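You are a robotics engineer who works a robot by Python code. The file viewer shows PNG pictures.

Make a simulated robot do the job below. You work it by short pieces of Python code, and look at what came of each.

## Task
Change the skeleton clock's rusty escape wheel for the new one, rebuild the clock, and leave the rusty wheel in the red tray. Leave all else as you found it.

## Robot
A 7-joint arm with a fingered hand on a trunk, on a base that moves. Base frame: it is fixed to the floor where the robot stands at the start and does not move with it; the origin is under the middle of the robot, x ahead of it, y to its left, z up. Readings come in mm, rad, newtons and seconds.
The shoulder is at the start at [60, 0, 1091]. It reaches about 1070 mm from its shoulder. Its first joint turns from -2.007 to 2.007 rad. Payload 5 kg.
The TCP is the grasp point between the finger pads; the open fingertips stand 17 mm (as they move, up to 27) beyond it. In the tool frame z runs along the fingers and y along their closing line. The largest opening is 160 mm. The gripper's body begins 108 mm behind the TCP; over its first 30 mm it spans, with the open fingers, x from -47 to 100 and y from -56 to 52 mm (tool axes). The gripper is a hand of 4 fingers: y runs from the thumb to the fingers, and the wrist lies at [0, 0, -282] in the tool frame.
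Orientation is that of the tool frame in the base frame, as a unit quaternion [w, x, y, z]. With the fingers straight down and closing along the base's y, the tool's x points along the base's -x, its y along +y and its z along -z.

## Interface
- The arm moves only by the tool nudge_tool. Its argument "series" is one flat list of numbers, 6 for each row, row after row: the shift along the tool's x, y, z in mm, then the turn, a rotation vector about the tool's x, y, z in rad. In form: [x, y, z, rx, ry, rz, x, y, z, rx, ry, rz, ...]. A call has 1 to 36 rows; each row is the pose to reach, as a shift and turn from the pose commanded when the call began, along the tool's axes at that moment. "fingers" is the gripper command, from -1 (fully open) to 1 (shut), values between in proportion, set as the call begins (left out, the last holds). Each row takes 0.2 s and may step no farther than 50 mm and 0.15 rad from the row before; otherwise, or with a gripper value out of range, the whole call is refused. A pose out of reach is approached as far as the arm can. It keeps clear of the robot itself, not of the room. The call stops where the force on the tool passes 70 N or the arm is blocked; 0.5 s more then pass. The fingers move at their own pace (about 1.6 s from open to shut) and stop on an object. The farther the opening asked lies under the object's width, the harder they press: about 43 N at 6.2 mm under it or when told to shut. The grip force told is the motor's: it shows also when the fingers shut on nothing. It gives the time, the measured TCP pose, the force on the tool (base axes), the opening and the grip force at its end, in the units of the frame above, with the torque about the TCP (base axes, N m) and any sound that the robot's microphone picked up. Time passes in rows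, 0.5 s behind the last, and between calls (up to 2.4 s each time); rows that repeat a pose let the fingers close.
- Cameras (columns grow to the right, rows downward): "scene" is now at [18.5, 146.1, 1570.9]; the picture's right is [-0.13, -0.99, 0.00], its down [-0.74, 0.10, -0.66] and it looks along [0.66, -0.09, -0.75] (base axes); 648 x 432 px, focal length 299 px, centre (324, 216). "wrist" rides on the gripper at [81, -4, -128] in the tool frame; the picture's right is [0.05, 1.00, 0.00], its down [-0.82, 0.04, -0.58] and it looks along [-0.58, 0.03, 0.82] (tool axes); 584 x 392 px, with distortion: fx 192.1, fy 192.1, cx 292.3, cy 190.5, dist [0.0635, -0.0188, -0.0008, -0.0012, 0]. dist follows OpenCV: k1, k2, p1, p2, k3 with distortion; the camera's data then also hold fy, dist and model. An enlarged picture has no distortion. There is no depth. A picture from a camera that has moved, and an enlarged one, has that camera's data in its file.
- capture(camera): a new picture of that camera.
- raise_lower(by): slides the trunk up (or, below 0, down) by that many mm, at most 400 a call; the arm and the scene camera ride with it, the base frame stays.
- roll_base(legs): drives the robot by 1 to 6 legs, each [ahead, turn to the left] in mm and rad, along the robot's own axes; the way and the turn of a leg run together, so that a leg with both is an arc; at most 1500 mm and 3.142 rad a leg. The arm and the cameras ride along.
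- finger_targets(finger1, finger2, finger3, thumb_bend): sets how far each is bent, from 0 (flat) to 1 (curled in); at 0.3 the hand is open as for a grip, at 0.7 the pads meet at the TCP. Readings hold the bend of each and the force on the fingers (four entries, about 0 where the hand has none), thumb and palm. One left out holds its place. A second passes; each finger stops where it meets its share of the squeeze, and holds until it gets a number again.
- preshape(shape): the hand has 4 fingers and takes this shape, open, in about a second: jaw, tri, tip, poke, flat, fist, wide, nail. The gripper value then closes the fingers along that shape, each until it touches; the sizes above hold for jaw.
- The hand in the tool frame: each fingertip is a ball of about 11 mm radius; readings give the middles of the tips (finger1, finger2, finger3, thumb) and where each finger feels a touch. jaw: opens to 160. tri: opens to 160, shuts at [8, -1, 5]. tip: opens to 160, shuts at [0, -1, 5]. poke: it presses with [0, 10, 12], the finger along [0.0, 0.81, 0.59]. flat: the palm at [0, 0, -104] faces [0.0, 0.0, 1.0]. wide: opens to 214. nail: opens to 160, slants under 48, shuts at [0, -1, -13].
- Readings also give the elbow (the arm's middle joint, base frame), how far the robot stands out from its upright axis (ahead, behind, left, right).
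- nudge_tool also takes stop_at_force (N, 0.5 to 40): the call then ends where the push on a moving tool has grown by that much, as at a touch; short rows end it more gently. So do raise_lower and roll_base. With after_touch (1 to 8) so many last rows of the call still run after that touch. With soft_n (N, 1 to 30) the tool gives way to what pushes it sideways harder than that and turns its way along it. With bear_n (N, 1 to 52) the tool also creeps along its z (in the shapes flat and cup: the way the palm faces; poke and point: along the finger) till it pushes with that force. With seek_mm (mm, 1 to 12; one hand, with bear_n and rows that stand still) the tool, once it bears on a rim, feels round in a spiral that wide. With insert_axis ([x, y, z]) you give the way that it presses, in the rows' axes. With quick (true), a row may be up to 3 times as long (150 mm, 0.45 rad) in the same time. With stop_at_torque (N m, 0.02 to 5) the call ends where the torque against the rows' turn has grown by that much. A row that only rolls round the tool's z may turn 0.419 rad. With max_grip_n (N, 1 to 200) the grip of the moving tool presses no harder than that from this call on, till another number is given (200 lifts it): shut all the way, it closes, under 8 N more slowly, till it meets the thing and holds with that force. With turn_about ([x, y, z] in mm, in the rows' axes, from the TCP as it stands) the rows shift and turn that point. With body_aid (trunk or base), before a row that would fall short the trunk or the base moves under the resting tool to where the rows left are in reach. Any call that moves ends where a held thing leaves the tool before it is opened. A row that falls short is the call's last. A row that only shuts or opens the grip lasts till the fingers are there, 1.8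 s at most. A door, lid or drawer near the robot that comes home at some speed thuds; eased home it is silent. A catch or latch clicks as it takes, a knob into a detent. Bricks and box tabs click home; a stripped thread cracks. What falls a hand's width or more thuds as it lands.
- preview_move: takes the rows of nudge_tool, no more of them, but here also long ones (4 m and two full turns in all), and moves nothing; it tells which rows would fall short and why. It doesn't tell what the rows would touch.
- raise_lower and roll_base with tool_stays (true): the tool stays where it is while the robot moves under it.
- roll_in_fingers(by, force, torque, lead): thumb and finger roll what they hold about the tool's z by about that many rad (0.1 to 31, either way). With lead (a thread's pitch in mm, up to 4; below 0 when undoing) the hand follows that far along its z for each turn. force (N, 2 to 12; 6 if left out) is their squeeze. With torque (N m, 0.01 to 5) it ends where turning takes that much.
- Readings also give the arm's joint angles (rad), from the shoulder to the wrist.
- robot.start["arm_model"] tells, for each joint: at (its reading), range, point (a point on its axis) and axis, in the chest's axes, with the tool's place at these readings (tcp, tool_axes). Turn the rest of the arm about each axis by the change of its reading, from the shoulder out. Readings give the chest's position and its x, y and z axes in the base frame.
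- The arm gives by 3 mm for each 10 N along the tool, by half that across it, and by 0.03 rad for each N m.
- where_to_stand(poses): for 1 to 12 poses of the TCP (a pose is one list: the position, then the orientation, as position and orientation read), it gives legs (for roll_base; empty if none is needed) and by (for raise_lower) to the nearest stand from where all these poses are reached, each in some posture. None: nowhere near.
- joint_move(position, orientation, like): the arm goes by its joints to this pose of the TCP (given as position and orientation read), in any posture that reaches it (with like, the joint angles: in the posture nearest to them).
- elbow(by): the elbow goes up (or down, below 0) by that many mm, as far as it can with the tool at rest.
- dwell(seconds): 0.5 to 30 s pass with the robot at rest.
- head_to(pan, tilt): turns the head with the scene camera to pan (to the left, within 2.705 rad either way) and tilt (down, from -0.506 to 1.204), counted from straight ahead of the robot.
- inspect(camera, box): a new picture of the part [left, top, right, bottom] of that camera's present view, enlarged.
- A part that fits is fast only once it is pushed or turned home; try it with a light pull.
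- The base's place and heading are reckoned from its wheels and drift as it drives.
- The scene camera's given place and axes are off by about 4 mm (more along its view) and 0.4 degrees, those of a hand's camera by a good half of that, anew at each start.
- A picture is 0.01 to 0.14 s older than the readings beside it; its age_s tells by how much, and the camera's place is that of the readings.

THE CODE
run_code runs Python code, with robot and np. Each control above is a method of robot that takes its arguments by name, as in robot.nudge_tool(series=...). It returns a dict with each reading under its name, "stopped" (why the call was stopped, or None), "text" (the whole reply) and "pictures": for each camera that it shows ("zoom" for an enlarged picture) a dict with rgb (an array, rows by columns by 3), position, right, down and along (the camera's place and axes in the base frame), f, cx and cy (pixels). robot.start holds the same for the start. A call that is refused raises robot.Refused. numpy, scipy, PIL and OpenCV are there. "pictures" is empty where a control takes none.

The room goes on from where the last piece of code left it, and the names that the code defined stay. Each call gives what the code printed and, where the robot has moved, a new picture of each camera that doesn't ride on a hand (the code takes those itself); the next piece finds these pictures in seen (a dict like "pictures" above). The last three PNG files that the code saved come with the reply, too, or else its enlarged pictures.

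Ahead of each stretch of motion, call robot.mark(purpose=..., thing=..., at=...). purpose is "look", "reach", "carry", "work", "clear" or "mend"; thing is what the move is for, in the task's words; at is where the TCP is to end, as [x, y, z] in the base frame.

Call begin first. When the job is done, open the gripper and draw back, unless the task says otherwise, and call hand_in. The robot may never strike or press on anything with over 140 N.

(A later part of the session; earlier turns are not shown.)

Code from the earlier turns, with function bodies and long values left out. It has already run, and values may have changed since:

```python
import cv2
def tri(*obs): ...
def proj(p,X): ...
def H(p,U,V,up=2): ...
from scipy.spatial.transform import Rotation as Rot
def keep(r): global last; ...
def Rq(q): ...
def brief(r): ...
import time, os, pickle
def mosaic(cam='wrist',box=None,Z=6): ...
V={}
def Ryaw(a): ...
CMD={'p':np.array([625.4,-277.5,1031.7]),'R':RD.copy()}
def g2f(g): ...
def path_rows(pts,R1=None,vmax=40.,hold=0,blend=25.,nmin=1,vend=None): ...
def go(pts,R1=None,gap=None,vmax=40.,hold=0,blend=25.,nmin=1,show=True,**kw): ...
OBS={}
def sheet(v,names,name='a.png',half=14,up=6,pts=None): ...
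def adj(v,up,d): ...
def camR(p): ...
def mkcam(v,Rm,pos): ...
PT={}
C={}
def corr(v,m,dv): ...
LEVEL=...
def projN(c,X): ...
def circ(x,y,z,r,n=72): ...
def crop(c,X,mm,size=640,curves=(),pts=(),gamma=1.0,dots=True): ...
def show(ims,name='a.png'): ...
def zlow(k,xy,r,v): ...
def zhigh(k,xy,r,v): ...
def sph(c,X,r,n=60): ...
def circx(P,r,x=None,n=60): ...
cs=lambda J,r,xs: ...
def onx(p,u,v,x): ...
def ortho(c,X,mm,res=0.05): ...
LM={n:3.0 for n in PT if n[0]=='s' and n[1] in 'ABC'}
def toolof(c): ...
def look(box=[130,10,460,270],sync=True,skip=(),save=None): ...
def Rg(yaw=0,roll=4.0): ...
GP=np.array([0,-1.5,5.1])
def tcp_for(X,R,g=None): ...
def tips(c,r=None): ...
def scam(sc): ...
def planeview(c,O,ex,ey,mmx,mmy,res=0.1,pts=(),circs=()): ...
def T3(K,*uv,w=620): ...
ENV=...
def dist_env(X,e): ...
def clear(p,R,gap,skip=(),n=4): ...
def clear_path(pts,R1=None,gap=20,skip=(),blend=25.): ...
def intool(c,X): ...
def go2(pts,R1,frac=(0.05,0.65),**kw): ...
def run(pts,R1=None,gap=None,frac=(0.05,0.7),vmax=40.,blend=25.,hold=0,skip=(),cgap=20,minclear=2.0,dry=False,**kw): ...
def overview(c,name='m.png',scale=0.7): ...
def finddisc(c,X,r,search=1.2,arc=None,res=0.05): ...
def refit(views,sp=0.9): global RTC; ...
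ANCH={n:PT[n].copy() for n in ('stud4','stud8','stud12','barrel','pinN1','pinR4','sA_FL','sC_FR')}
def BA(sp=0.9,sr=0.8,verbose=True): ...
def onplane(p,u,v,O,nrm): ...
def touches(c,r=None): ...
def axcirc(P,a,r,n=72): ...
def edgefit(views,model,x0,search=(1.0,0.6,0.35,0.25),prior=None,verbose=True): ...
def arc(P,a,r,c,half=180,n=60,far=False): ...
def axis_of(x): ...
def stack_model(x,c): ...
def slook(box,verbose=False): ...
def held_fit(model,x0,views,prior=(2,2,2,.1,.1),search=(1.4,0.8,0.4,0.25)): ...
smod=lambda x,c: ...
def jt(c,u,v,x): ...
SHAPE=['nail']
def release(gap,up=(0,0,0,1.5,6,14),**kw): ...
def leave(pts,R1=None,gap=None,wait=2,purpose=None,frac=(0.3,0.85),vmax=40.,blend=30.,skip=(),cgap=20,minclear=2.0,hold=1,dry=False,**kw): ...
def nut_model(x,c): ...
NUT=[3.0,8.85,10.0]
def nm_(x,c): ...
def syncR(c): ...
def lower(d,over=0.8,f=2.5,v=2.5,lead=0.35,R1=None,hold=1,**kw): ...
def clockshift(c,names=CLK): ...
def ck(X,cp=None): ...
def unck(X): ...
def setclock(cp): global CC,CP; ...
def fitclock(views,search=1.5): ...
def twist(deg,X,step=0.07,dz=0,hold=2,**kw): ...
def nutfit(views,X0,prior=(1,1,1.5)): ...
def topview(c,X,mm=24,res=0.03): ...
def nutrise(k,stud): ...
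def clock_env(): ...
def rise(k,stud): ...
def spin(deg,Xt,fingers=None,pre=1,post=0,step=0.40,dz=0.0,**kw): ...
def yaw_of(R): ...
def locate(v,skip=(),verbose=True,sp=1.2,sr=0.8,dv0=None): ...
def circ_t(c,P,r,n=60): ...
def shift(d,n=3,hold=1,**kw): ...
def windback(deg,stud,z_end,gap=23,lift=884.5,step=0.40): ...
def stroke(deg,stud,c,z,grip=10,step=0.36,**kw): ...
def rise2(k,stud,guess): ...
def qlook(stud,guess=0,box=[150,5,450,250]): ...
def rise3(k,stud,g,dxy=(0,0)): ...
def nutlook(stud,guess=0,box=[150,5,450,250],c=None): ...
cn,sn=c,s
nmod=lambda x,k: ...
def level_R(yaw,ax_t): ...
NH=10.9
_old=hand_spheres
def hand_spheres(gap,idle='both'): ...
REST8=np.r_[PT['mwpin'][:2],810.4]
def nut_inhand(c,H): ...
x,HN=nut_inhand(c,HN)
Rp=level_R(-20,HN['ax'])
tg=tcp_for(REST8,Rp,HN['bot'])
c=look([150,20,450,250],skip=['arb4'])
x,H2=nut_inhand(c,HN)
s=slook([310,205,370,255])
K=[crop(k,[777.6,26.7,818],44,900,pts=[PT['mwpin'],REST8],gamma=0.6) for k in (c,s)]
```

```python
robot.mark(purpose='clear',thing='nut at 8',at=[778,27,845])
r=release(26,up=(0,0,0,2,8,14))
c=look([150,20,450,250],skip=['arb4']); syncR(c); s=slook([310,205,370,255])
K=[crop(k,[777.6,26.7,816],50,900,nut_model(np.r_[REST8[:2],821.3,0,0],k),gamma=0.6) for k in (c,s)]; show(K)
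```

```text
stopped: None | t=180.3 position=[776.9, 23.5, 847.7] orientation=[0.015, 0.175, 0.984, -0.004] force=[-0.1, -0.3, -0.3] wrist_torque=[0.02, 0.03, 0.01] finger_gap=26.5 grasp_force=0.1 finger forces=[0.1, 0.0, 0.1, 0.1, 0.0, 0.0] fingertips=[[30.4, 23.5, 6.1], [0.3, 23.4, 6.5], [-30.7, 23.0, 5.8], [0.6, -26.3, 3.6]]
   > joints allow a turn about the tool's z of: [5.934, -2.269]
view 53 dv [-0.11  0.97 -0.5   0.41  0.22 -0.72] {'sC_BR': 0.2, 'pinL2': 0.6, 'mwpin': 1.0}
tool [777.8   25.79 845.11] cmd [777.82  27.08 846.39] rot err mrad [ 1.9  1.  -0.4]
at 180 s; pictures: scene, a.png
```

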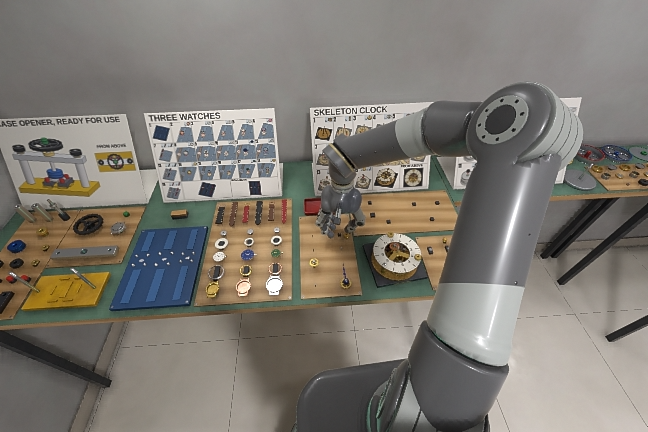

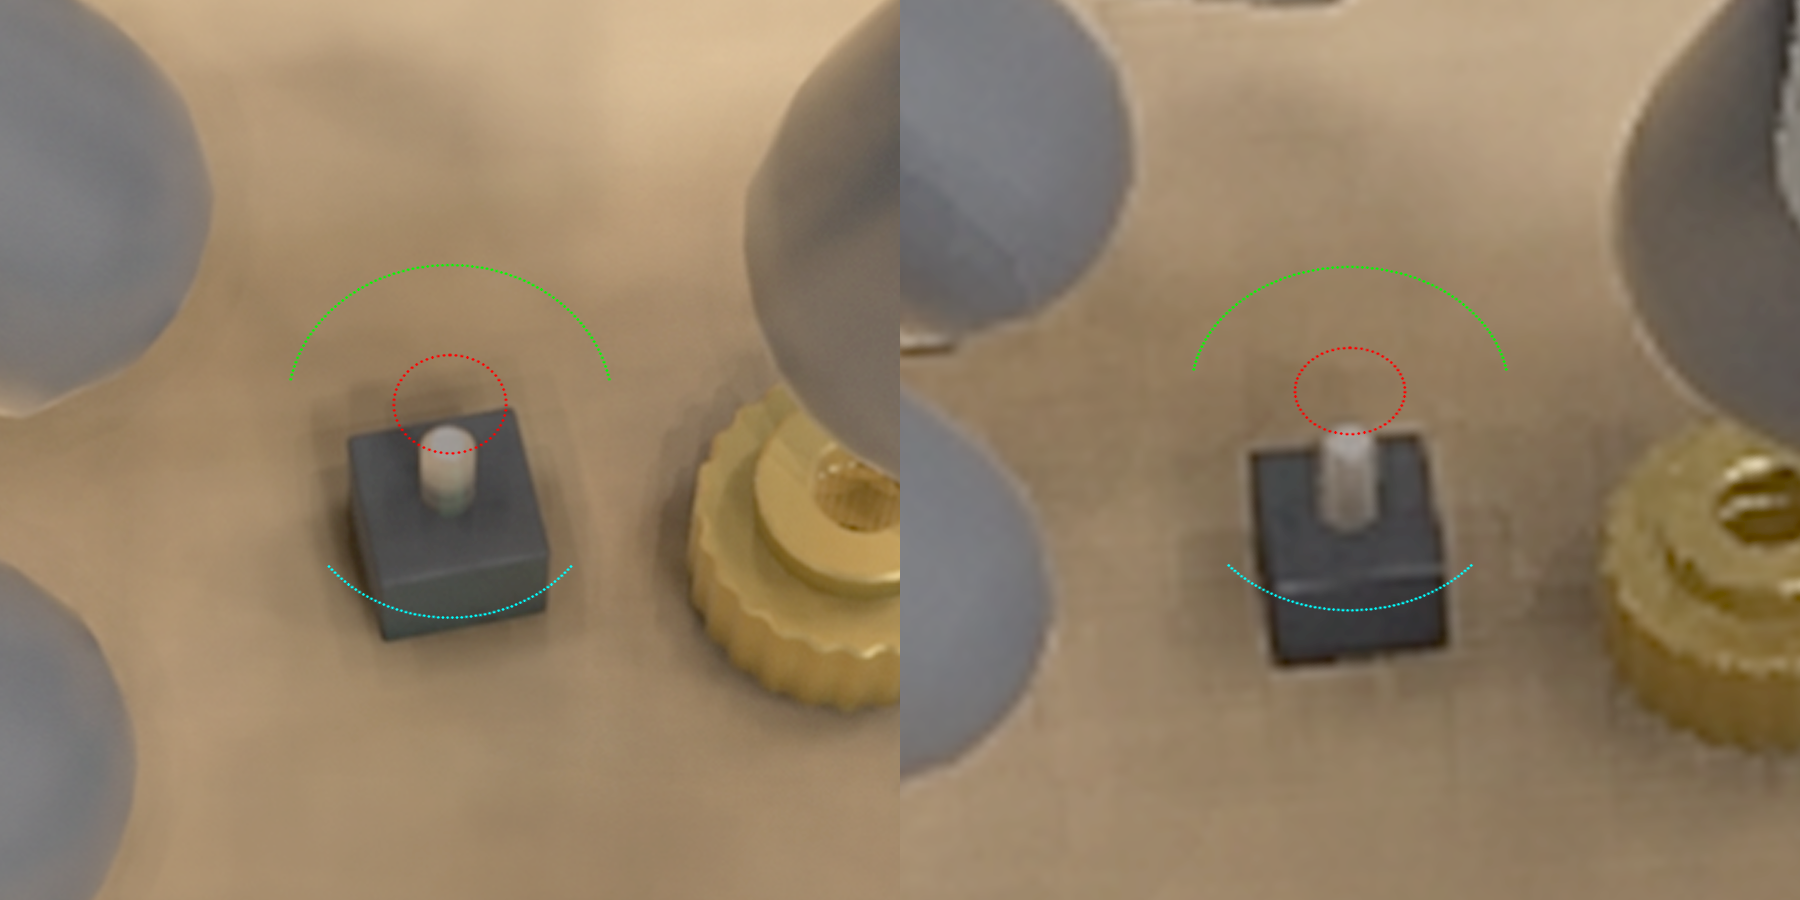

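```python
def tumble(h,over,tilt,gap,mu,zeta,T=0.6,dt=4e-5):
    """2-D: nut collar-up, centre 'over' beyond the edge of a block of height h (block at x<0)"""
    N=len(over); cz=4.74; I=28.8; g=9810.
    Vx=np.array([[-9,-cz],[9,-cz],[9,8.5-cz],[5.7,10.9-cz],[-5.7,10.9-cz],[-9,8.5-cz]])
    th=-np.radians(tilt); x=over.copy(); z=h+gap+(cz+over*np.sin(th))/np.cos(th); vx=np.zeros(N); vz=np.zeros(N); w=np.zeros(N)
    k=(1500.)**2; cd=2*zeta*1500
    for it in range(int(T/dt)):
        c_,s_=np.cos(th),np.sin(th); fx=np.zeros(N); fz=-g*np.ones(N); M=np.zeros(N)
        def add(rx,rz,nx,nz,pen):
            nonlocal fx,fz,M
            ux=vx-w*rz; uz=vz+w*rx; vn=ux*nx+uz*nz; vt=-ux*nz+uz*nx
            fn=np.where(pen>0,np.maximum(k*pen-cd*vn,0),0); ft=-np.clip(3000*vt,-mu*fn,mu*fn)
            ax=fn*nx-ft*nz; az=fn*nz+ft*nx; fx+=ax; fz+=az; M+=rx*az-rz*ax
        for a,b in Vx:
            rx=c_*a-s_*b; rz=s_*a+c_*b; px=x+rx; pz=z+rz
            add(rx,rz,0*x,1+0*x,-pz)
            ins=(px<0)&(px>-10)&(pz<h); top=(h-pz)<(-px)
            add(rx,rz,np.where(top,0,1.),np.where(top,1.,0),np.where(ins,np.minimum(h-pz,-px),-1))
        rx=-x; rz=h-z; a=c_*rx+s_*rz; b=-s_*rx+c_*rz
        D=np.stack([b+cz,9-a,9+a,8.5-cz-b]); j=D.argmin(0); pen=D.min(0); na=np.array([0,-1,1,0])[j]; nb=np.array([1,0,0,-1])[j]
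        add(rx,rz,c_*na-s_*nb,s_*na+c_*nb,pen)
        vx+=fx*dt; vz+=fz*dt; w+=M/I*dt; x+=vx*dt; z+=vz*dt; th+=w*dt
    return -np.degrees(th),x
import itertools
rng=np.random.default_rng(0)
G=list(itertools.product((7.4,10.6,14.4),(0.8,1.5,2.5,3.5),(0,10,25))); n=24
A=np.repeat(np.array(G),n,0); N=len(A)
t0=time.time(); ang,xe=tumble(A[:,0],A[:,1]+rng.uniform(-.4,.4,N),A[:,2]+rng.uniform(-3,3,N),rng.uniform(0,0.5,N),rng.uniform(.3,1,N),rng.uniform(.5,1.2,N)); print(time.time()-t0)
for i,g_ in enumerate(G):
    a=ang[i*n:(i+1)*n]; print(g_,'upright',int((abs(a-180)<20).sum()),'side',int((abs(a-90)<12).sum()),'less',int((a<78).sum()),'more',int((a>200).sum()),'x',xe[i*n:(i+1)*n].mean().round(0))
```

```text
26.38718843460083
(7.4, 0.8, 0) upright 16 side 8 less 0 more 0 x 20.0
(7.4, 0.8, 10) upright 24 side 0 less 0 more 0 x 24.0
(7.4, 0.8, 25) upright 23 side 1 less 0 more 0 x 23.0
(7.4, 1.5, 0) upright 2 side 12 less 10 more 0 x 10.0
(7.4, 1.5, 10) upright 10 side 14 less 0 more 0 x 17.0
(7.4, 1.5, 25) upright 24 side 0 less 0 more 0 x 24.0
(7.4, 2.5, 0) upright 0 side 0 less 24 more 0 x 5.0
(7.4, 2.5, 10) upright 0 side 1 less 23 more 0 x 5.0
(7.4, 2.5, 25) upright 9 side 14 less 1 more 0 x 16.0
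(7.4, 3.5, 0) upright 0 side 0 less 24 more 0 x 6.0
(7.4, 3.5, 10) upright 0 side 0 less 24 more 0 x 5.0
(7.4, 3.5, 25) upright 0 side 0 less 24 more 0 x 5.0
(10.6, 0.8, 0) upright 24 side 0 less 0 more 0 x 23.0
(10.6, 0.8, 10) upright 24 side 0 less 0 more 0 x 22.0
(10.6, 0.8, 25) upright 20 side 4 less 0 more 0 x 20.0
(10.6, 1.5, 0) upright 24 side 0 less 0 more 0 x 24.0
(10.6, 1.5, 10) upright 24 side 0 less 0 more 0 x 23.0
(10.6, 1.5, 25) upright 24 side 0 less 0 more 0 x 22.0
(10.6, 2.5, 0) upright 24 side 0 less 0 more 0 x 26.0
(10.6, 2.5, 10) upright 24 side 0 less 0 more 0 x 24.0
(10.6, 2.5, 25) upright 24 side 0 less 0 more 0 x 22.0
(10.6, 3.5, 0) upright 16 side 8 less 0 more 0 x 22.0
(10.6, 3.5, 10) upright 24 side 0 less 0 more 0 x 26.0
(10.6, 3.5, 25) upright 24 side 0 less 0 more 0 x 24.0
(14.4, 0.8, 0) upright 3 side 21 less 0 more 0 x 8.0
(14.4, 0.8, 10) upright 3 side 21 less 0 more 0 x 8.0
(14.4, 0.8, 25) upright 11 side 13 less 0 more 0 x 13.0
(14.4, 1.5, 0) upright 8 side 16 less 0 more 0 x 12.0
(14.4, 1.5, 10) upright 6 side 18 less 0 more 0 x 10.0
(14.4, 1.5, 25) upright 10 side 14 less 0 more 0 x 12.0
(14.4, 2.5, 0) upright 23 side 1 less 0 more 0 x 23.0
(14.4, 2.5, 10) upright 18 side 6 less 0 more 0 x 18.0
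(14.4, 2.5, 25) upright 6 side 18 less 0 more 0 x 10.0
(14.4, 3.5, 0) upright 24 side 0 less 0 more 0 x 24.0
(14.4, 3.5, 10) upright 24 side 0 less 0 more 0 x 23.0
(14.4, 3.5, 25) upright 18 side 6 less 0 more 0 x 18.0
at 180 s; pictures: none, as the robot has not moved
```

```python
import inspect as _ins, time
for k,v in ENV.items(): print(k,tuple(round(x,1) if not isinstance(x,str) else x for x in v))
print(NUT,NH,GP)
r1=robot.capture(camera='scene'); r2=robot.capture(camera='wrist')
from PIL import Image
Image.fromarray(r1['pictures']['scene']['rgb']).resize((1296,864),Image.LANCZOS).save('a.png')
Image.fromarray(r2['pictures']['wrist']['rgb']).resize((1168,784),Image.LANCZOS).save('b.png')
print(r2['text'])
```

```text
dial ('cyl', np.float64(656.7), np.float64(-119.6), 67.8, 850, 855.7)
plate ('cyl', np.float64(656.7), np.float64(-119.6), 70, 802, 817)
base ('cyl', np.float64(656.7), np.float64(-119.6), 100, 800, 813)
stack ('cyl', np.float64(656.7), np.float64(-119.6), 2, 850, 881)
nut12 ('cyl', np.float64(714.8), np.float64(-115.6), 9.3, 802, 868)
nut4 ('cyl', np.float64(626.7), np.float64(-169.3), 9.3, 802, 868)
newwheel ('cyl', 668, 119.5, 16, 802, 850)
watches ('box', 570, 950, 178, 480, 800, 822)
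tray ('box', 880, 950, 12, 130, 797, 818)
card ('box', 965, 1100, -380, -10, 797, 1080)
minblk ('box', 664, 689, -301, -289.5, 802, 810.5)
hourblk ('box', 667.5, 692, -247, -233.5, 802, 810.5)
small ('box', 701, 709.5, -301, -292.7, 802, 813.5)
b12 ('box', 897, 913, -111, -95, 802, 812)
bc ('box', 841, 857, -108, -92, 802, 812)
b8 ('box', 810, 826, -60, -44, 802, 812)
b4 ('box', 804, 820, -153, -137, 802, 812)
d1 ('box', 870, 886, -262, -246, 802, 812)
d2 ('box', 866, 882, -345, -329, 802, 812)
d3 ('box', 797, 813, -300, -284, 802, 812)
hwblk ('box', 829, 840, 61, 72, 802, 817.5)
mwblk ('box', 772.5, 783, 21.5, 32, 802, 810.5)
pinN1 ('cyl', np.float64(581.7), np.float64(-234.4), 2, 802, np.float64(812.6))
pinN2 ('cyl', np.float64(578.4), np.float64(-289.4), 2, 802, np.float64(812.6))
pinN3 ('cyl', np.float64(575.2), np.float64(-344.2), 2, 802, np.float64(812.6))
pinR2 ('cyl', np.float64(722.9), np.float64(30.1), 2, 802, np.float64(814.5))
pinR3 ('cyl', np.float64(664.8), np.float64(33.6), 2, 802, np.float64(814.5))
pinR4 ('cyl', np.float64(602.8), np.float64(37.2), 2, 802, np.float64(814.5))
pinL1 ('cyl', np.float64(781.4), np.float64(113.0), 2, 802, np.float64(814.5))
pinL2 ('cyl', np.float64(727.8), np.float64(116.1), 2, 802, np.float64(814.5))
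pinL4 ('cyl', np.float64(607.8), np.float64(123.0), 2, 802, np.float64(814.5))
cap ('cyl', np.float64(706.0), np.float64(-295.0), 6.5, 802, 822.5)
parked ('cyl', np.float64(602.8), np.float64(37.2), 17, 802, 828)
blade ('box', 603, 650, 33, 41, 818, 828)
mw ('cyl', np.float64(676.7), np.float64(-118.4), 5, 850, 867)
stud8 ('cyl', np.float64(620.3), np.float64(-74.4), 2.3, 802, 865.7)
[np.float64(3.039157119689502), np.float64(8.783934193709399), np.float64(8.476700047254893)] 10.9 [ 0.  -1.5  5.1]
taken
at 180 s; pictures: a.png, b.png
```

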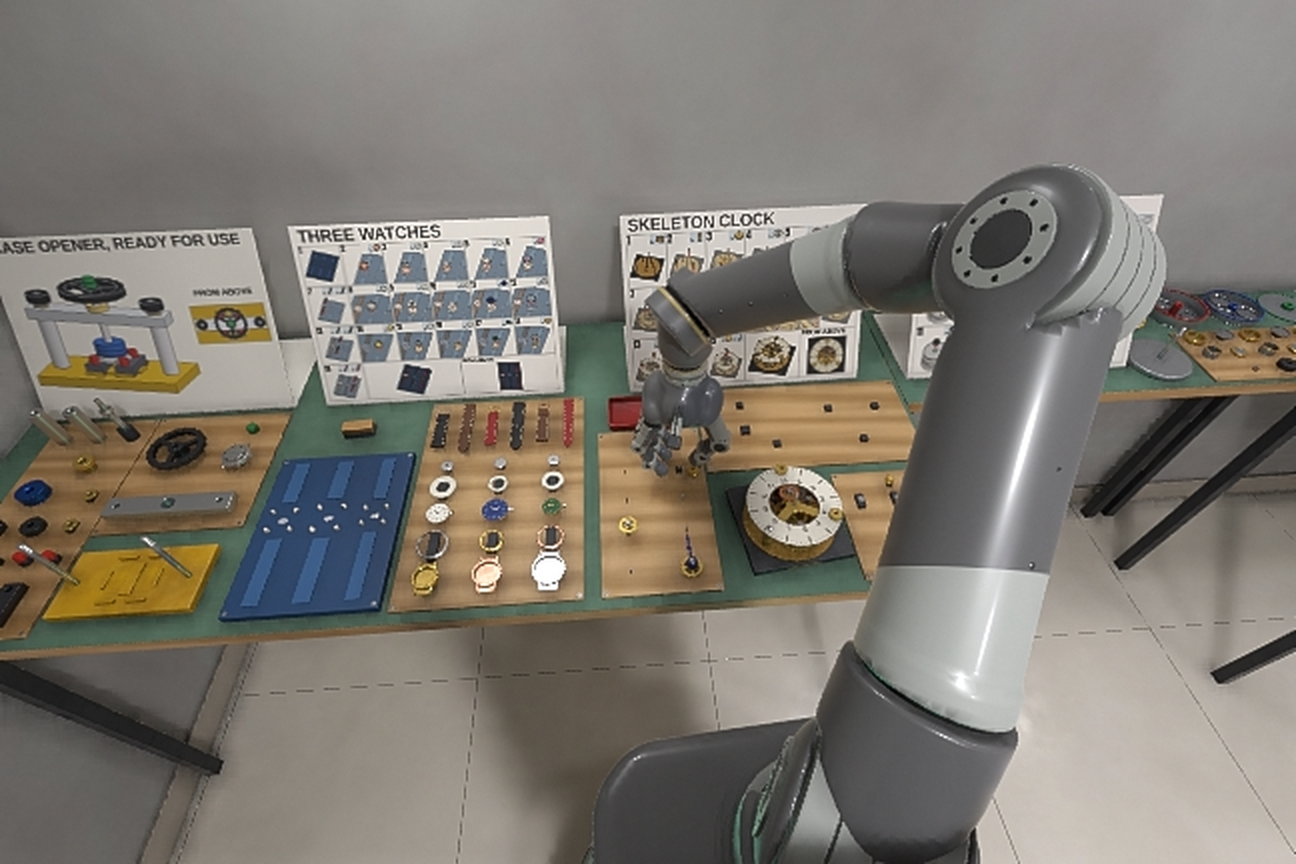

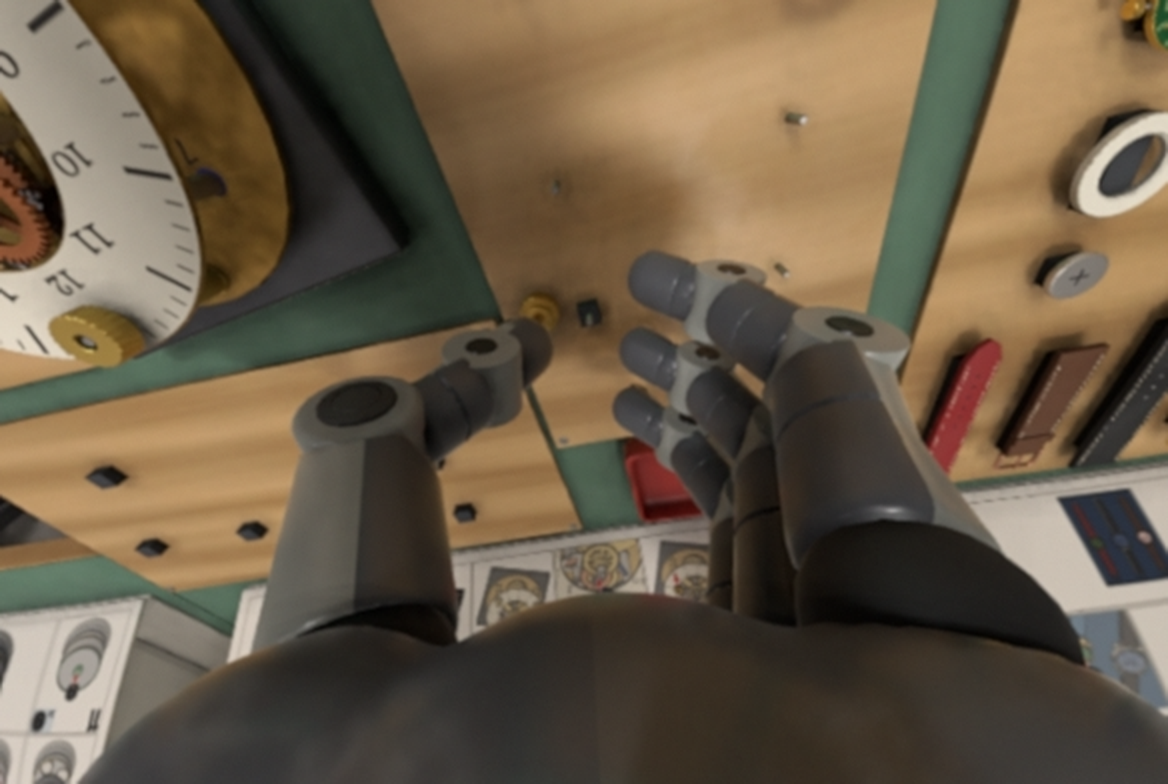

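```python
c=look([140,40,440,270]); cW=c
X,s_=finddisc(c,[776,3,813.9],5.7,4.0,res=0.08); print(X,s_)
def flipmod(x,k):
    P=np.array([x[0],x[1],813.9]); a=[0,0,1]
    return [arc(P,a,5.7,k,120,n=80),arc(P,a,3.0,k),arc(P-[0,0,2.4],a,8.9,k,100),arc(P-[0,0,10.9],a,8.9,k,60)]
x=edgefit([c],flipmod,X[:2] if X is not None else [776,3],search=(1.2,0.7,0.4))
N8=np.r_[x,803.]
ims=[crop(c,N8+[0,8,8],60,560,flipmod(x,c),gamma=0.8)]
# earlier views of the hour and minute pegs
best=[]
for v,k in C.items():
    if 'rgb' not in k or v not in V or V[v]['cam']!='wrist': continue
    P=PT['hourpeg']; d=P-k['position']
    if d@k['along']<30: continue
    u=projN(k,P)[0]
    if 30<u[0]<k['rgb'].shape[1]-30 and 30<u[1]<k['rgb'].shape[0]-30: best.append((np.linalg.norm(d),v))
best.sort(); print(best[:8])
for d,v in best[:2]: ims.append(crop(C[v],PT['hourpeg']-[0,0,4],50,560,gamma=0.6))
show(ims); print(PT['hourpeg'],PT['minpeg'],LM['hourpeg'],LM['minpeg'])
```

```text
view 55 dv [-0.13  1.03 -0.59  0.29  0.11 -0.9 ] {'sC_BR': 0.1, 'pinL2': 0.5, 'mwpin': 0.9}
tool [777.79  25.82 845.03] cmd [777.8   25.79 845.11] rot err mrad [-0.1 -0.1 -0.2]
[772.06156973   6.78596756 813.9       ] 0.0828214848527036
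edgefit [771.871   7.336] inliers 63 of 260
[(np.float64(146.42200003315904), 7), (np.float64(146.58724694605067), 6), (np.float64(151.98691601480917), 5), (np.float64(165.89043418506824), 8), (np.float64(252.42414769059062), 2), (np.float64(271.1287238605897), 9), (np.float64(279.38583324259804), 13), (np.float64(298.7792403899904), '1b')]
[ 679.64018307 -240.09619131  813.77407262] [ 676.29418877 -295.10868637  813.96843177] 4.5 2.75
at 180 s; pictures: a.png
```

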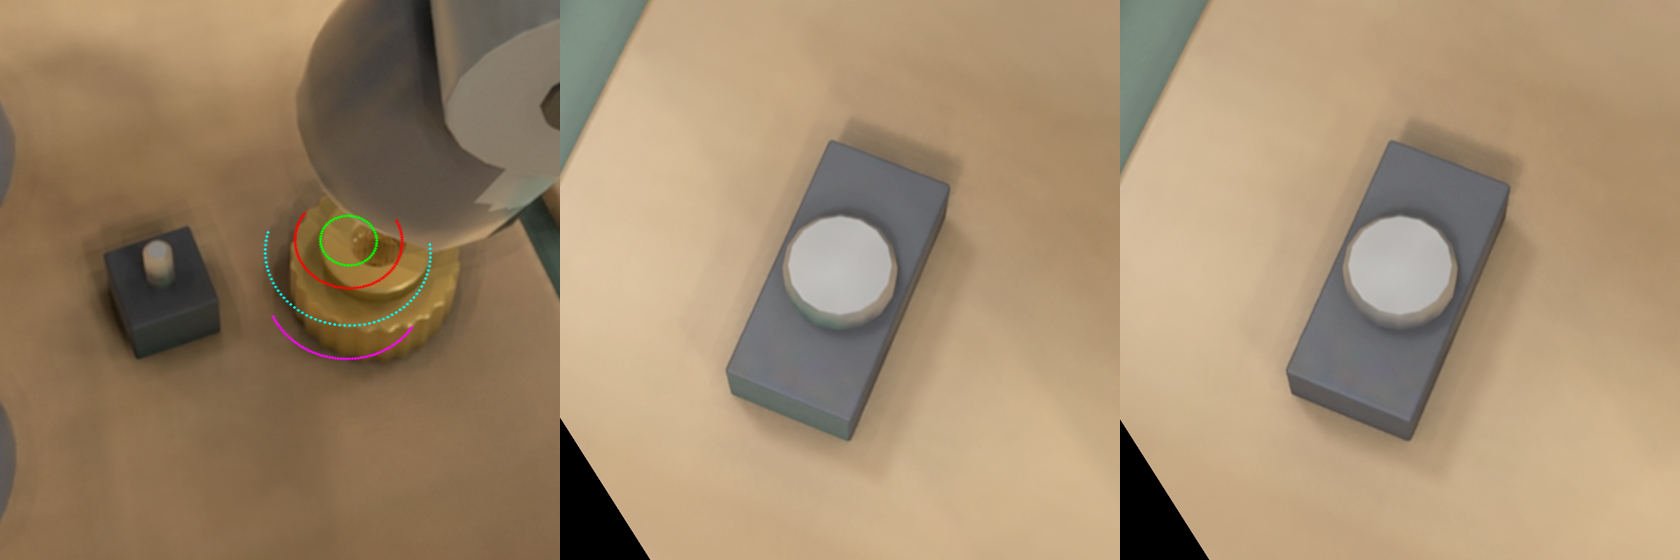

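```python
def flipmod(x,k):
    P=np.array([x[0],x[1],813.9]); a=[0,0,1]
    return [arc(P,a,5.5,k,80,n=80),arc(P-[0,0,2.4],a,8.85,k,100),arc(P-[0,0,10.9],a,8.85,k,60)]
x=edgefit([c],flipmod,[771.3,4.3],search=(1.0,0.7,0.4)); N8=np.r_[x,803.]
k=C[7]; o,g=ortho(k,np.r_[PT['hourpeg'][:2],810.4],36,0.06)
show([crop(c,N8+[0,0,8],36,600,flipmod(x,c),gamma=0.8),dict(im=cv2.resize((255*(o/255.)**0.6).astype(np.uint8),(600,600)))])
def tumble2(boxes,over,tilt,gap,mu,zeta,wn,T=0.6,dt=5e-5,cz=4.74,I=28.8):
    """boxes: (edge x, height), the first one is the support with its edge at 0"""
    N=len(over); g=9810.; h=boxes[0][1]
    Vx=np.array([[-9,-cz],[9,-cz],[9,8.5-cz],[5.7,10.9-cz],[-5.7,10.9-cz],[-9,8.5-cz]])
    th=-np.radians(tilt); x=over.copy(); z=h+gap+(cz+over*np.sin(th))/np.cos(th); vx=np.zeros(N); vz=np.zeros(N); w=np.zeros(N)
    k=wn**2; cd=2*zeta*wn
    for it in range(int(T/dt)):
        c_,s_=np.cos(th),np.sin(th); fx=np.zeros(N); fz=-g*np.ones(N); M=np.zeros(N)
        def add(rx,rz,nx,nz,pen):
            nonlocal fx,fz,M
            ux=vx-w*rz; uz=vz+w*rx; vn=ux*nx+uz*nz; vt=-ux*nz+uz*nx
            fn=np.where(pen>0,np.maximum(k*pen-cd*vn,0),0); ft=-np.clip(2500*vt,-mu*fn,mu*fn)
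            ax=fn*nx-ft*nz; az=fn*nz+ft*nx; fx+=ax; fz+=az; M+=rx*az-rz*ax
        for a,b in Vx:
            rx=c_*a-s_*b; rz=s_*a+c_*b; px=x+rx; pz=z+rz
            add(rx,rz,0*x,1+0*x,-pz)
            for ex,hh in boxes:
                ins=(px<ex)&(px>-10-ex)&(pz<hh); top=(hh-pz)<(ex-px)
                add(rx,rz,np.where(top,0,1.),np.where(top,1.,0),np.where(ins,np.minimum(hh-pz,ex-px),-1))
        for ex,hh in boxes:
            rx=ex-x; rz=hh-z; a=c_*rx+s_*rz; b=-s_*rx+c_*rz
            D=np.stack([b+cz,9-a,9+a,8.5-cz-b]); j=D.argmin(0); pen=D.min(0); na=np.array([0,-1,1,0])[j]; nb=np.array([1,0,0,-1])[j]
            add(rx,rz,c_*na-s_*nb,s_*na+c_*nb,pen)
        vx+=fx*dt; vz+=fz*dt; w+=M/I*dt; x+=vx*dt; z+=vz*dt; th+=w*dt
    return -np.degrees(th),x
import itertools
ov=[0.4,0.8,1.2,1.6,2.0,2.5,3.0]; tl=[0,8]; G=np.array(list(itertools.product(ov,tl,[0.0,0.4],[0.25,0.5,0.9],[0.3,1.0],[400,1200])))
t0=time.time(); A,Xe=tumble2([(0,10.8),(1.2,7.4)],*G.T); print(time.time()-t0)
for o_ in ov:
    for t_ in tl:
        m=(G[:,0]==o_)&(G[:,1]==t_); u,n=np.unique(np.round(A[m]/90)*90,return_counts=True); print(o_,t_,dict(zip(u.astype(int).tolist(),n.tolist())),'x',Xe[m].min().round(0),Xe[m].max().round(0))
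```

```text
edgefit [769.835   4.774] inliers 114 of 200
25.958287239074707
0.4 0 {90: 1, 180: 23} x 9.0 28.0
0.4 8 {90: 2, 180: 22} x 10.0 28.0
0.8 0 {90: 2, 180: 22} x 9.0 28.0
0.8 8 {90: 6, 180: 18} x 6.0 28.0
1.2 0 {90: 2, 180: 22} x 12.0 28.0
1.2 8 {90: 2, 180: 22} x 10.0 28.0
1.6 0 {90: 1, 180: 23} x 10.0 29.0
1.6 8 {90: 2, 180: 22} x 12.0 28.0
2.0 0 {90: 4, 180: 20} x 10.0 29.0
2.0 8 {180: 24} x 22.0 29.0
2.5 0 {90: 1, 180: 23} x 11.0 29.0
2.5 8 {90: 2, 180: 22} x 10.0 29.0
3.0 0 {90: 4, 180: 20} x 11.0 29.0
3.0 8 {90: 2, 180: 22} x 11.0 29.0
at 180 s; pictures: a.png
```

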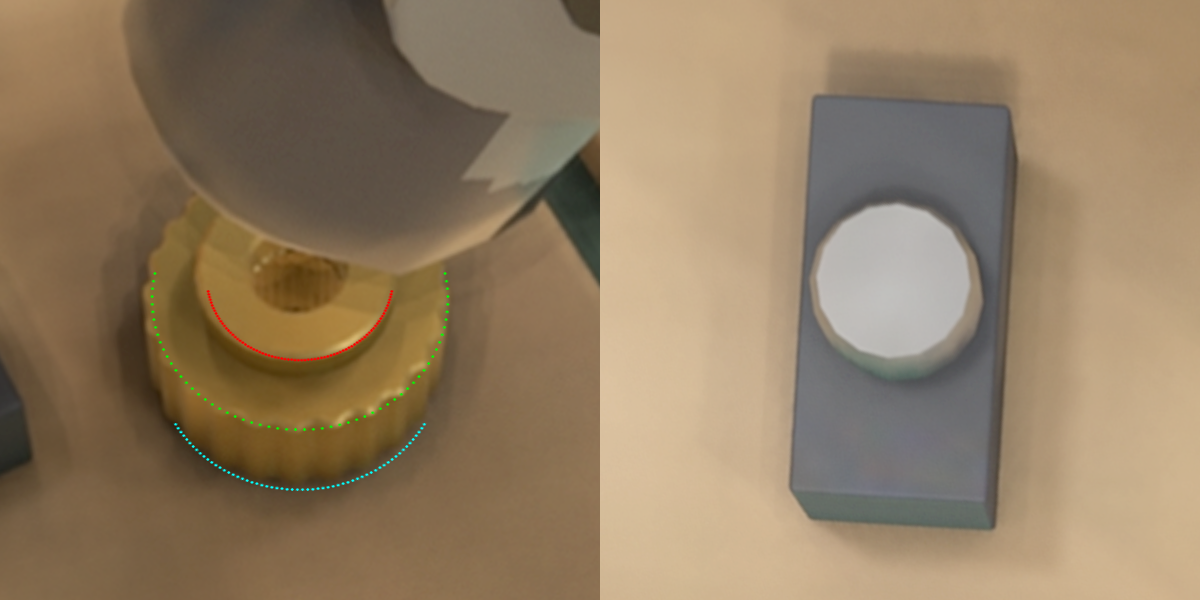

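```python
SHAPE[0]='nail'
GN=np.array([0,-1.3,-2.0])   # nail edges' midpoint in the tool frame
for yaw in (-150,-140,-130,-120,-110,-100,-90,-60,-50,-40):
    R=Rg(yaw,3); p=tcp_for([N8[0],N8[1],809.6],R,GN); print(yaw,p.round(1),clear(p,R,20,n=4))
for yaw in (-93,):
    R=Rg(yaw,3); p=tcp_for([679.3,-246.3,820.4],R,GN); print(yaw,p.round(1),clear(p,R,26,n=4))
print({k:PT[k].round(1) for k in PT if k.startswith('s') and '_' in k})
```

```text
-150 [770.5   3.6 807.7] [(('thumb', 'mwblk'), np.float64(3.4)), (('idle', 'b8'), np.float64(5.5)), (('idle', 'bc'), np.float64(6.0)), (('finger', 'b8'), np.float64(13.5))]
-140 [770.7   3.7 807.7] [(('thumb', 'mwblk'), np.float64(6.2)), (('thumb', 'pinR2'), np.float64(9.3)), (('idle', 'bc'), np.float64(10.5)), (('finger', 'b8'), np.float64(12.0))]
-130 [770.9   3.9 807.7] [(('thumb', 'pinR2'), np.float64(3.8)), (('idle', 'bc'), np.float64(5.7)), (('idle', 'b8'), np.float64(7.3)), (('thumb', 'mwblk'), np.float64(8.8))]
-120 [771.    4.1 807.7] [(('thumb', 'pinR2'), np.float64(0.7)), (('idle', 'b8'), np.float64(2.1)), (('idle', 'bc'), np.float64(8.6)), (('thumb', 'mwblk'), np.float64(11.4))]
-110 [771.2   4.3 807.7] [(('thumb', 'pinR2'), np.float64(1.0)), (('idle', 'tray'), np.float64(3.9)), (('idle', 'b8'), np.float64(10.8)), (('thumb', 'mwblk'), np.float64(13.8))]
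-100 [771.2   4.5 807.7] [(('idle', 'tray'), np.float64(-0.6)), (('thumb', 'pinR2'), np.float64(4.6)), (('finger', 'mwblk'), np.float64(12.9)), (('thumb', 'mwblk'), np.float64(16.2))]
-90 [771.2   4.8 807.7] [(('idle', 'tray'), np.float64(-0.3)), (('finger', 'mwblk'), np.float64(10.0)), (('thumb', 'pinR2'), np.float64(10.5)), (('thumb', 'mwblk'), np.float64(18.4))]
-60 [771.    5.5 807.7] [(('idle', 'hwblk'), np.float64(-6.2)), (('idle', 'tray'), np.float64(-0.3)), (('finger', 'mwblk'), np.float64(1.6)), (('thumb', 'base'), np.float64(14.5))]
-50 [770.9   5.7 807.7] [(('finger', 'mwblk'), np.float64(-0.3)), (('idle', 'tray'), np.float64(-0.3)), (('idle', 'hwblk'), np.float64(5.3)), (('thumb', 'dial'), np.float64(10.0))]
-40 [770.7   5.8 807.7] [(('finger', 'mwblk'), np.float64(-1.2)), (('idle', 'tray'), np.float64(1.5)), (('idle', 'hwblk'), np.float64(1.6)), (('thumb', 'dial'), np.float64(8.2))]
-93 [ 680.7 -246.4  818.5] [(('thumb', 'hourblk'), np.float64(10.9)), (('finger', 'hourblk'), np.float64(12.7)), (('idle', 'd3'), np.float64(13.4)), (('thumb', 'base'), np.float64(17.4))]
{'sA_BL': array([ 731.7, -219.1,  803.1]), 'sA_BR': array([ 722.8, -377.1,  803.1]), 'sA_FL': array([ 559.1, -209. ,  803.1]), 'sA_FR': array([ 549.9, -366.8,  803.2]), 'sB_BL': array([948.3, -36.5, 803.1]), 'sB_BR': array([ 927.8, -389.3,  803.2]), 'sB_FL': array([775.6, -26.2, 803.2]), 'sB_FR': array([ 754.7, -378.9,  803.2]), 'sC_BL': array([868.7, 143.7, 803.2]), 'sC_BR': array([859.6, -14.1, 803.2]), 'sC_FL': array([581. , 160.8, 803.2]), 'sC_FR': array([571.7,   2.9, 803.2])}
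at 180 s; pictures: none, as the robot has not moved
```

```python
R=Rg(-140,3); pk=tcp_for([N8[0],N8[1],809.6],R,GN)
robot.mark(purpose='reach',thing='dial nut lying upside down',at=pk.round(1).tolist())
r=keep(robot.preshape(shape='nail')); brief(r)
run([pk+[0,0,34],pk+[0,0,9]],R,gap=20,frac=(0.0,0.85),hold=2,blend=12)
c=look([140,20,440,270])
x=edgefit([c],flipmod,N8[:2],search=(1.2,0.7,0.4))
show([crop(c,N8+[0,0,12],70,800,flipmod(x,c),gamma=0.8)]); print('nut in tool',intool(c,np.r_[x,811.5]))
```

```text
stopped: None | t=181.2 position=[776.8, 23.7, 847.7] orientation=[0.014, 0.174, 0.985, -0.002] force=[0.2, -0.2, 0.3] wrist_torque=[0.0, -0.04, 0.03] finger_gap=159.9 grasp_force=0.0 finger forces=[0.0, 0.1, 0.1, 0.0, 0.1, 0.0] fingertips=[[30.2, 115.9, -8.3], [0.2, 88.3, 7.0], [-30.3, 116.1, -7.4], [-0.3, -88.0, 5.4]]
22 rows; clearance [(('idle', 'tray'), 7.1), (('idle', 'b8'), 9.5), (('thumb', 'mwblk'), 11.8), (('idle', 'bc'), 12.5)]
stopped: None | t=186.2 position=[767.9, 3.2, 819.7] orientation=[0.024, 0.939, 0.343, 0.007] force=[0.2, -0.2, 0.2] wrist_torque=[0.0, -0.01, -0.01] finger_gap=19.1 grasp_force=0.2 finger forces=[0.1, 0.0, 0.0, 0.0, 0.0, 0.0] fingertips=[[30.1, 124.5, -14.9], [-0.1, 20.2, -12.4], [-30.3, 124.9, -15.3], [0.5, -23.0, -14.1]]
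   > mean force: [0.15, 0.17, -0.3]
   > joints allow a turn about the tool's z of: [3.84, -4.363]
view 56 dv [-0.26  2.28  2.19  0.1   0.01  9.84] {'sC_BR': 0.1, 'pinL1': 0.1}
tool [769.15   4.53 819.26] cmd [770.74   3.7  816.67] rot err mrad [ 2.   8.  10.1]
edgefit [770.09   4.41] inliers 109 of 200
nut in tool [0.67639869 0.3489832  7.7762449 ]
at 186 s; pictures: scene, a.png
```

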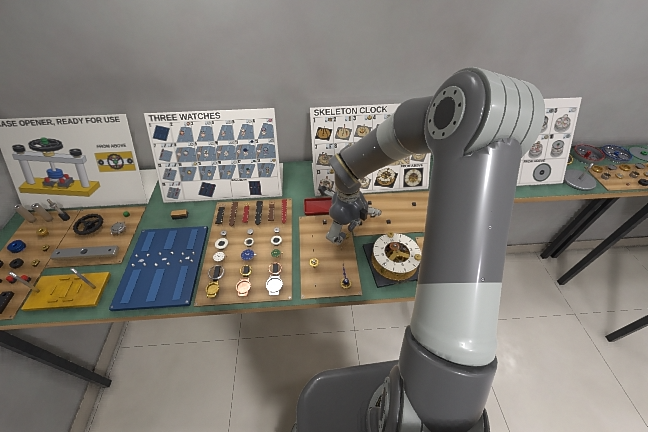

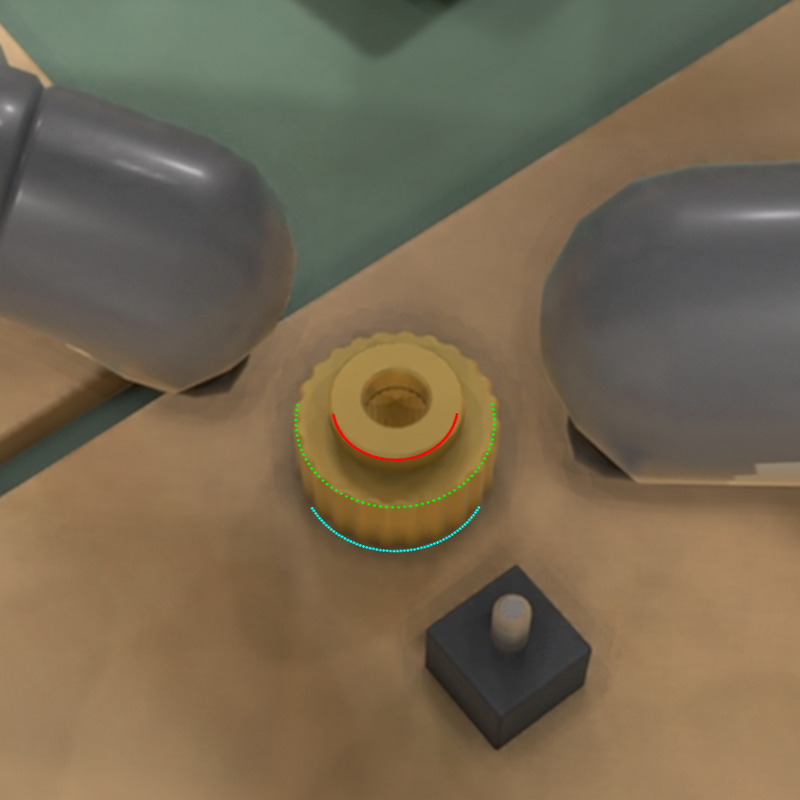

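```python
c=look([20,0,560,300]); overview(c,'m.png',0.5)
x=edgefit([c],flipmod,N8[:2],search=(1.2,0.7,0.4)); print('nut in tool',intool(c,np.r_[x,811.5]))
```

```text
view 57 dv [ 0.71  1.67  0.38 -0.13 -1.44  0.78] {'sC_BR': 0.2, 'pinL2': 0.3, 'pinL4': 3.9, 'mwpin': 0.2}
tool [769.74   4.38 817.38] cmd [769.15   4.53 819.26] rot err mrad [1.8 6.6 1.1]
edgefit [771.307   5.195] inliers 118 of 200
nut in tool [1.74592797 0.1061799  5.88504309]
at 186 s; pictures: m.png
```

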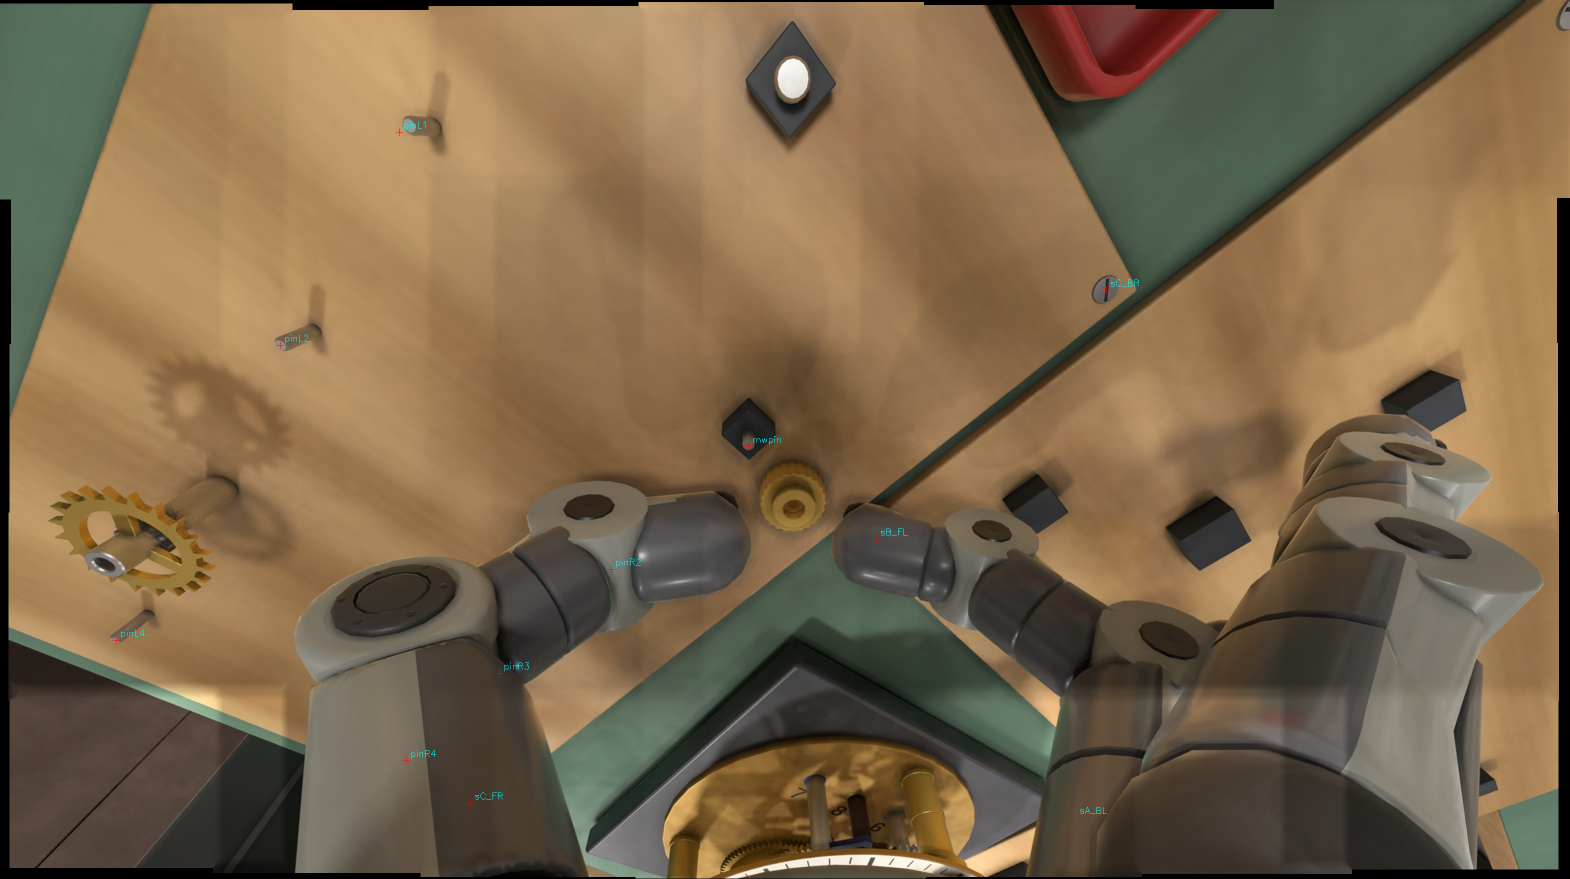

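```python
ims=[]
def cand(v,n,P,r,s=3.0):
    k=C[v]; u=projN(k,P)[0]
    if not(10<u[0]<k['rgb'].shape[1]-10 and 10<u[1]<k['rgb'].shape[0]-10): return None
    X,sc=finddisc(k,P,r,s,res=0.06)
    if X is None: X=P
    im=crop(k,X,14,260,[arc(X,[0,0,1],r,k,n=24)],gamma=0.8); cv2.putText(im['im'],f'{v} {n} {sc:.2f}',(4,16),0,0.5,(255,255,0),1); ims.append(im['im']); return tuple(projN(k,X)[0])
CA={}
for v in (50,51,53,55,57):
    for n,P,r_ in (('pinL1',PT['pinL1'],1.0),('pinL2',PT['pinL2'],1.0),('mwpin',PT['mwpin'],1.0),('hwpeg',np.array([834.4,66.6,817.5]),2.9)):
        u=cand(v,n,P,r_)
        if u is not None: CA[v,n]=u
while len(ims)%6: ims.append(np.zeros_like(ims[0]))
Image.fromarray(np.vstack([np.hstack(ims[i:i+6]) for i in range(0,len(ims),6)])).save('a.png')
print(list(OBS), LEVEL, ANCH.keys())
```

```text
[0, 1, 's0', 2, 3, 4, 5] [['sA_FR', 'sA_FL', 'sA_BR', 'sA_BL', 'sB_FR', 'sB_BR', 'sB_BL', 'sB_FL', 'sC_FR', 'sC_FL', 'sC_BR', 'sC_BL'], ['t6i', 't6o', 't3i', 't3o', 't9i', 't9o', 't5i', 't5o', 't7i', 't7o', 't1i', 't1o'], ['stud4', 'stud8', 'stud12'], ['pinN1', 'pinN2', 'pinN3'], ['pinR4', 'pinR3', 'pinR2', 'pinL4', 'pinL2', 'pinL1']] dict_keys(['stud4', 'stud8', 'stud12', 'barrel', 'pinN1', 'pinR4', 'sA_FL', 'sC_FR'])
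at 186 s; pictures: a.png
```

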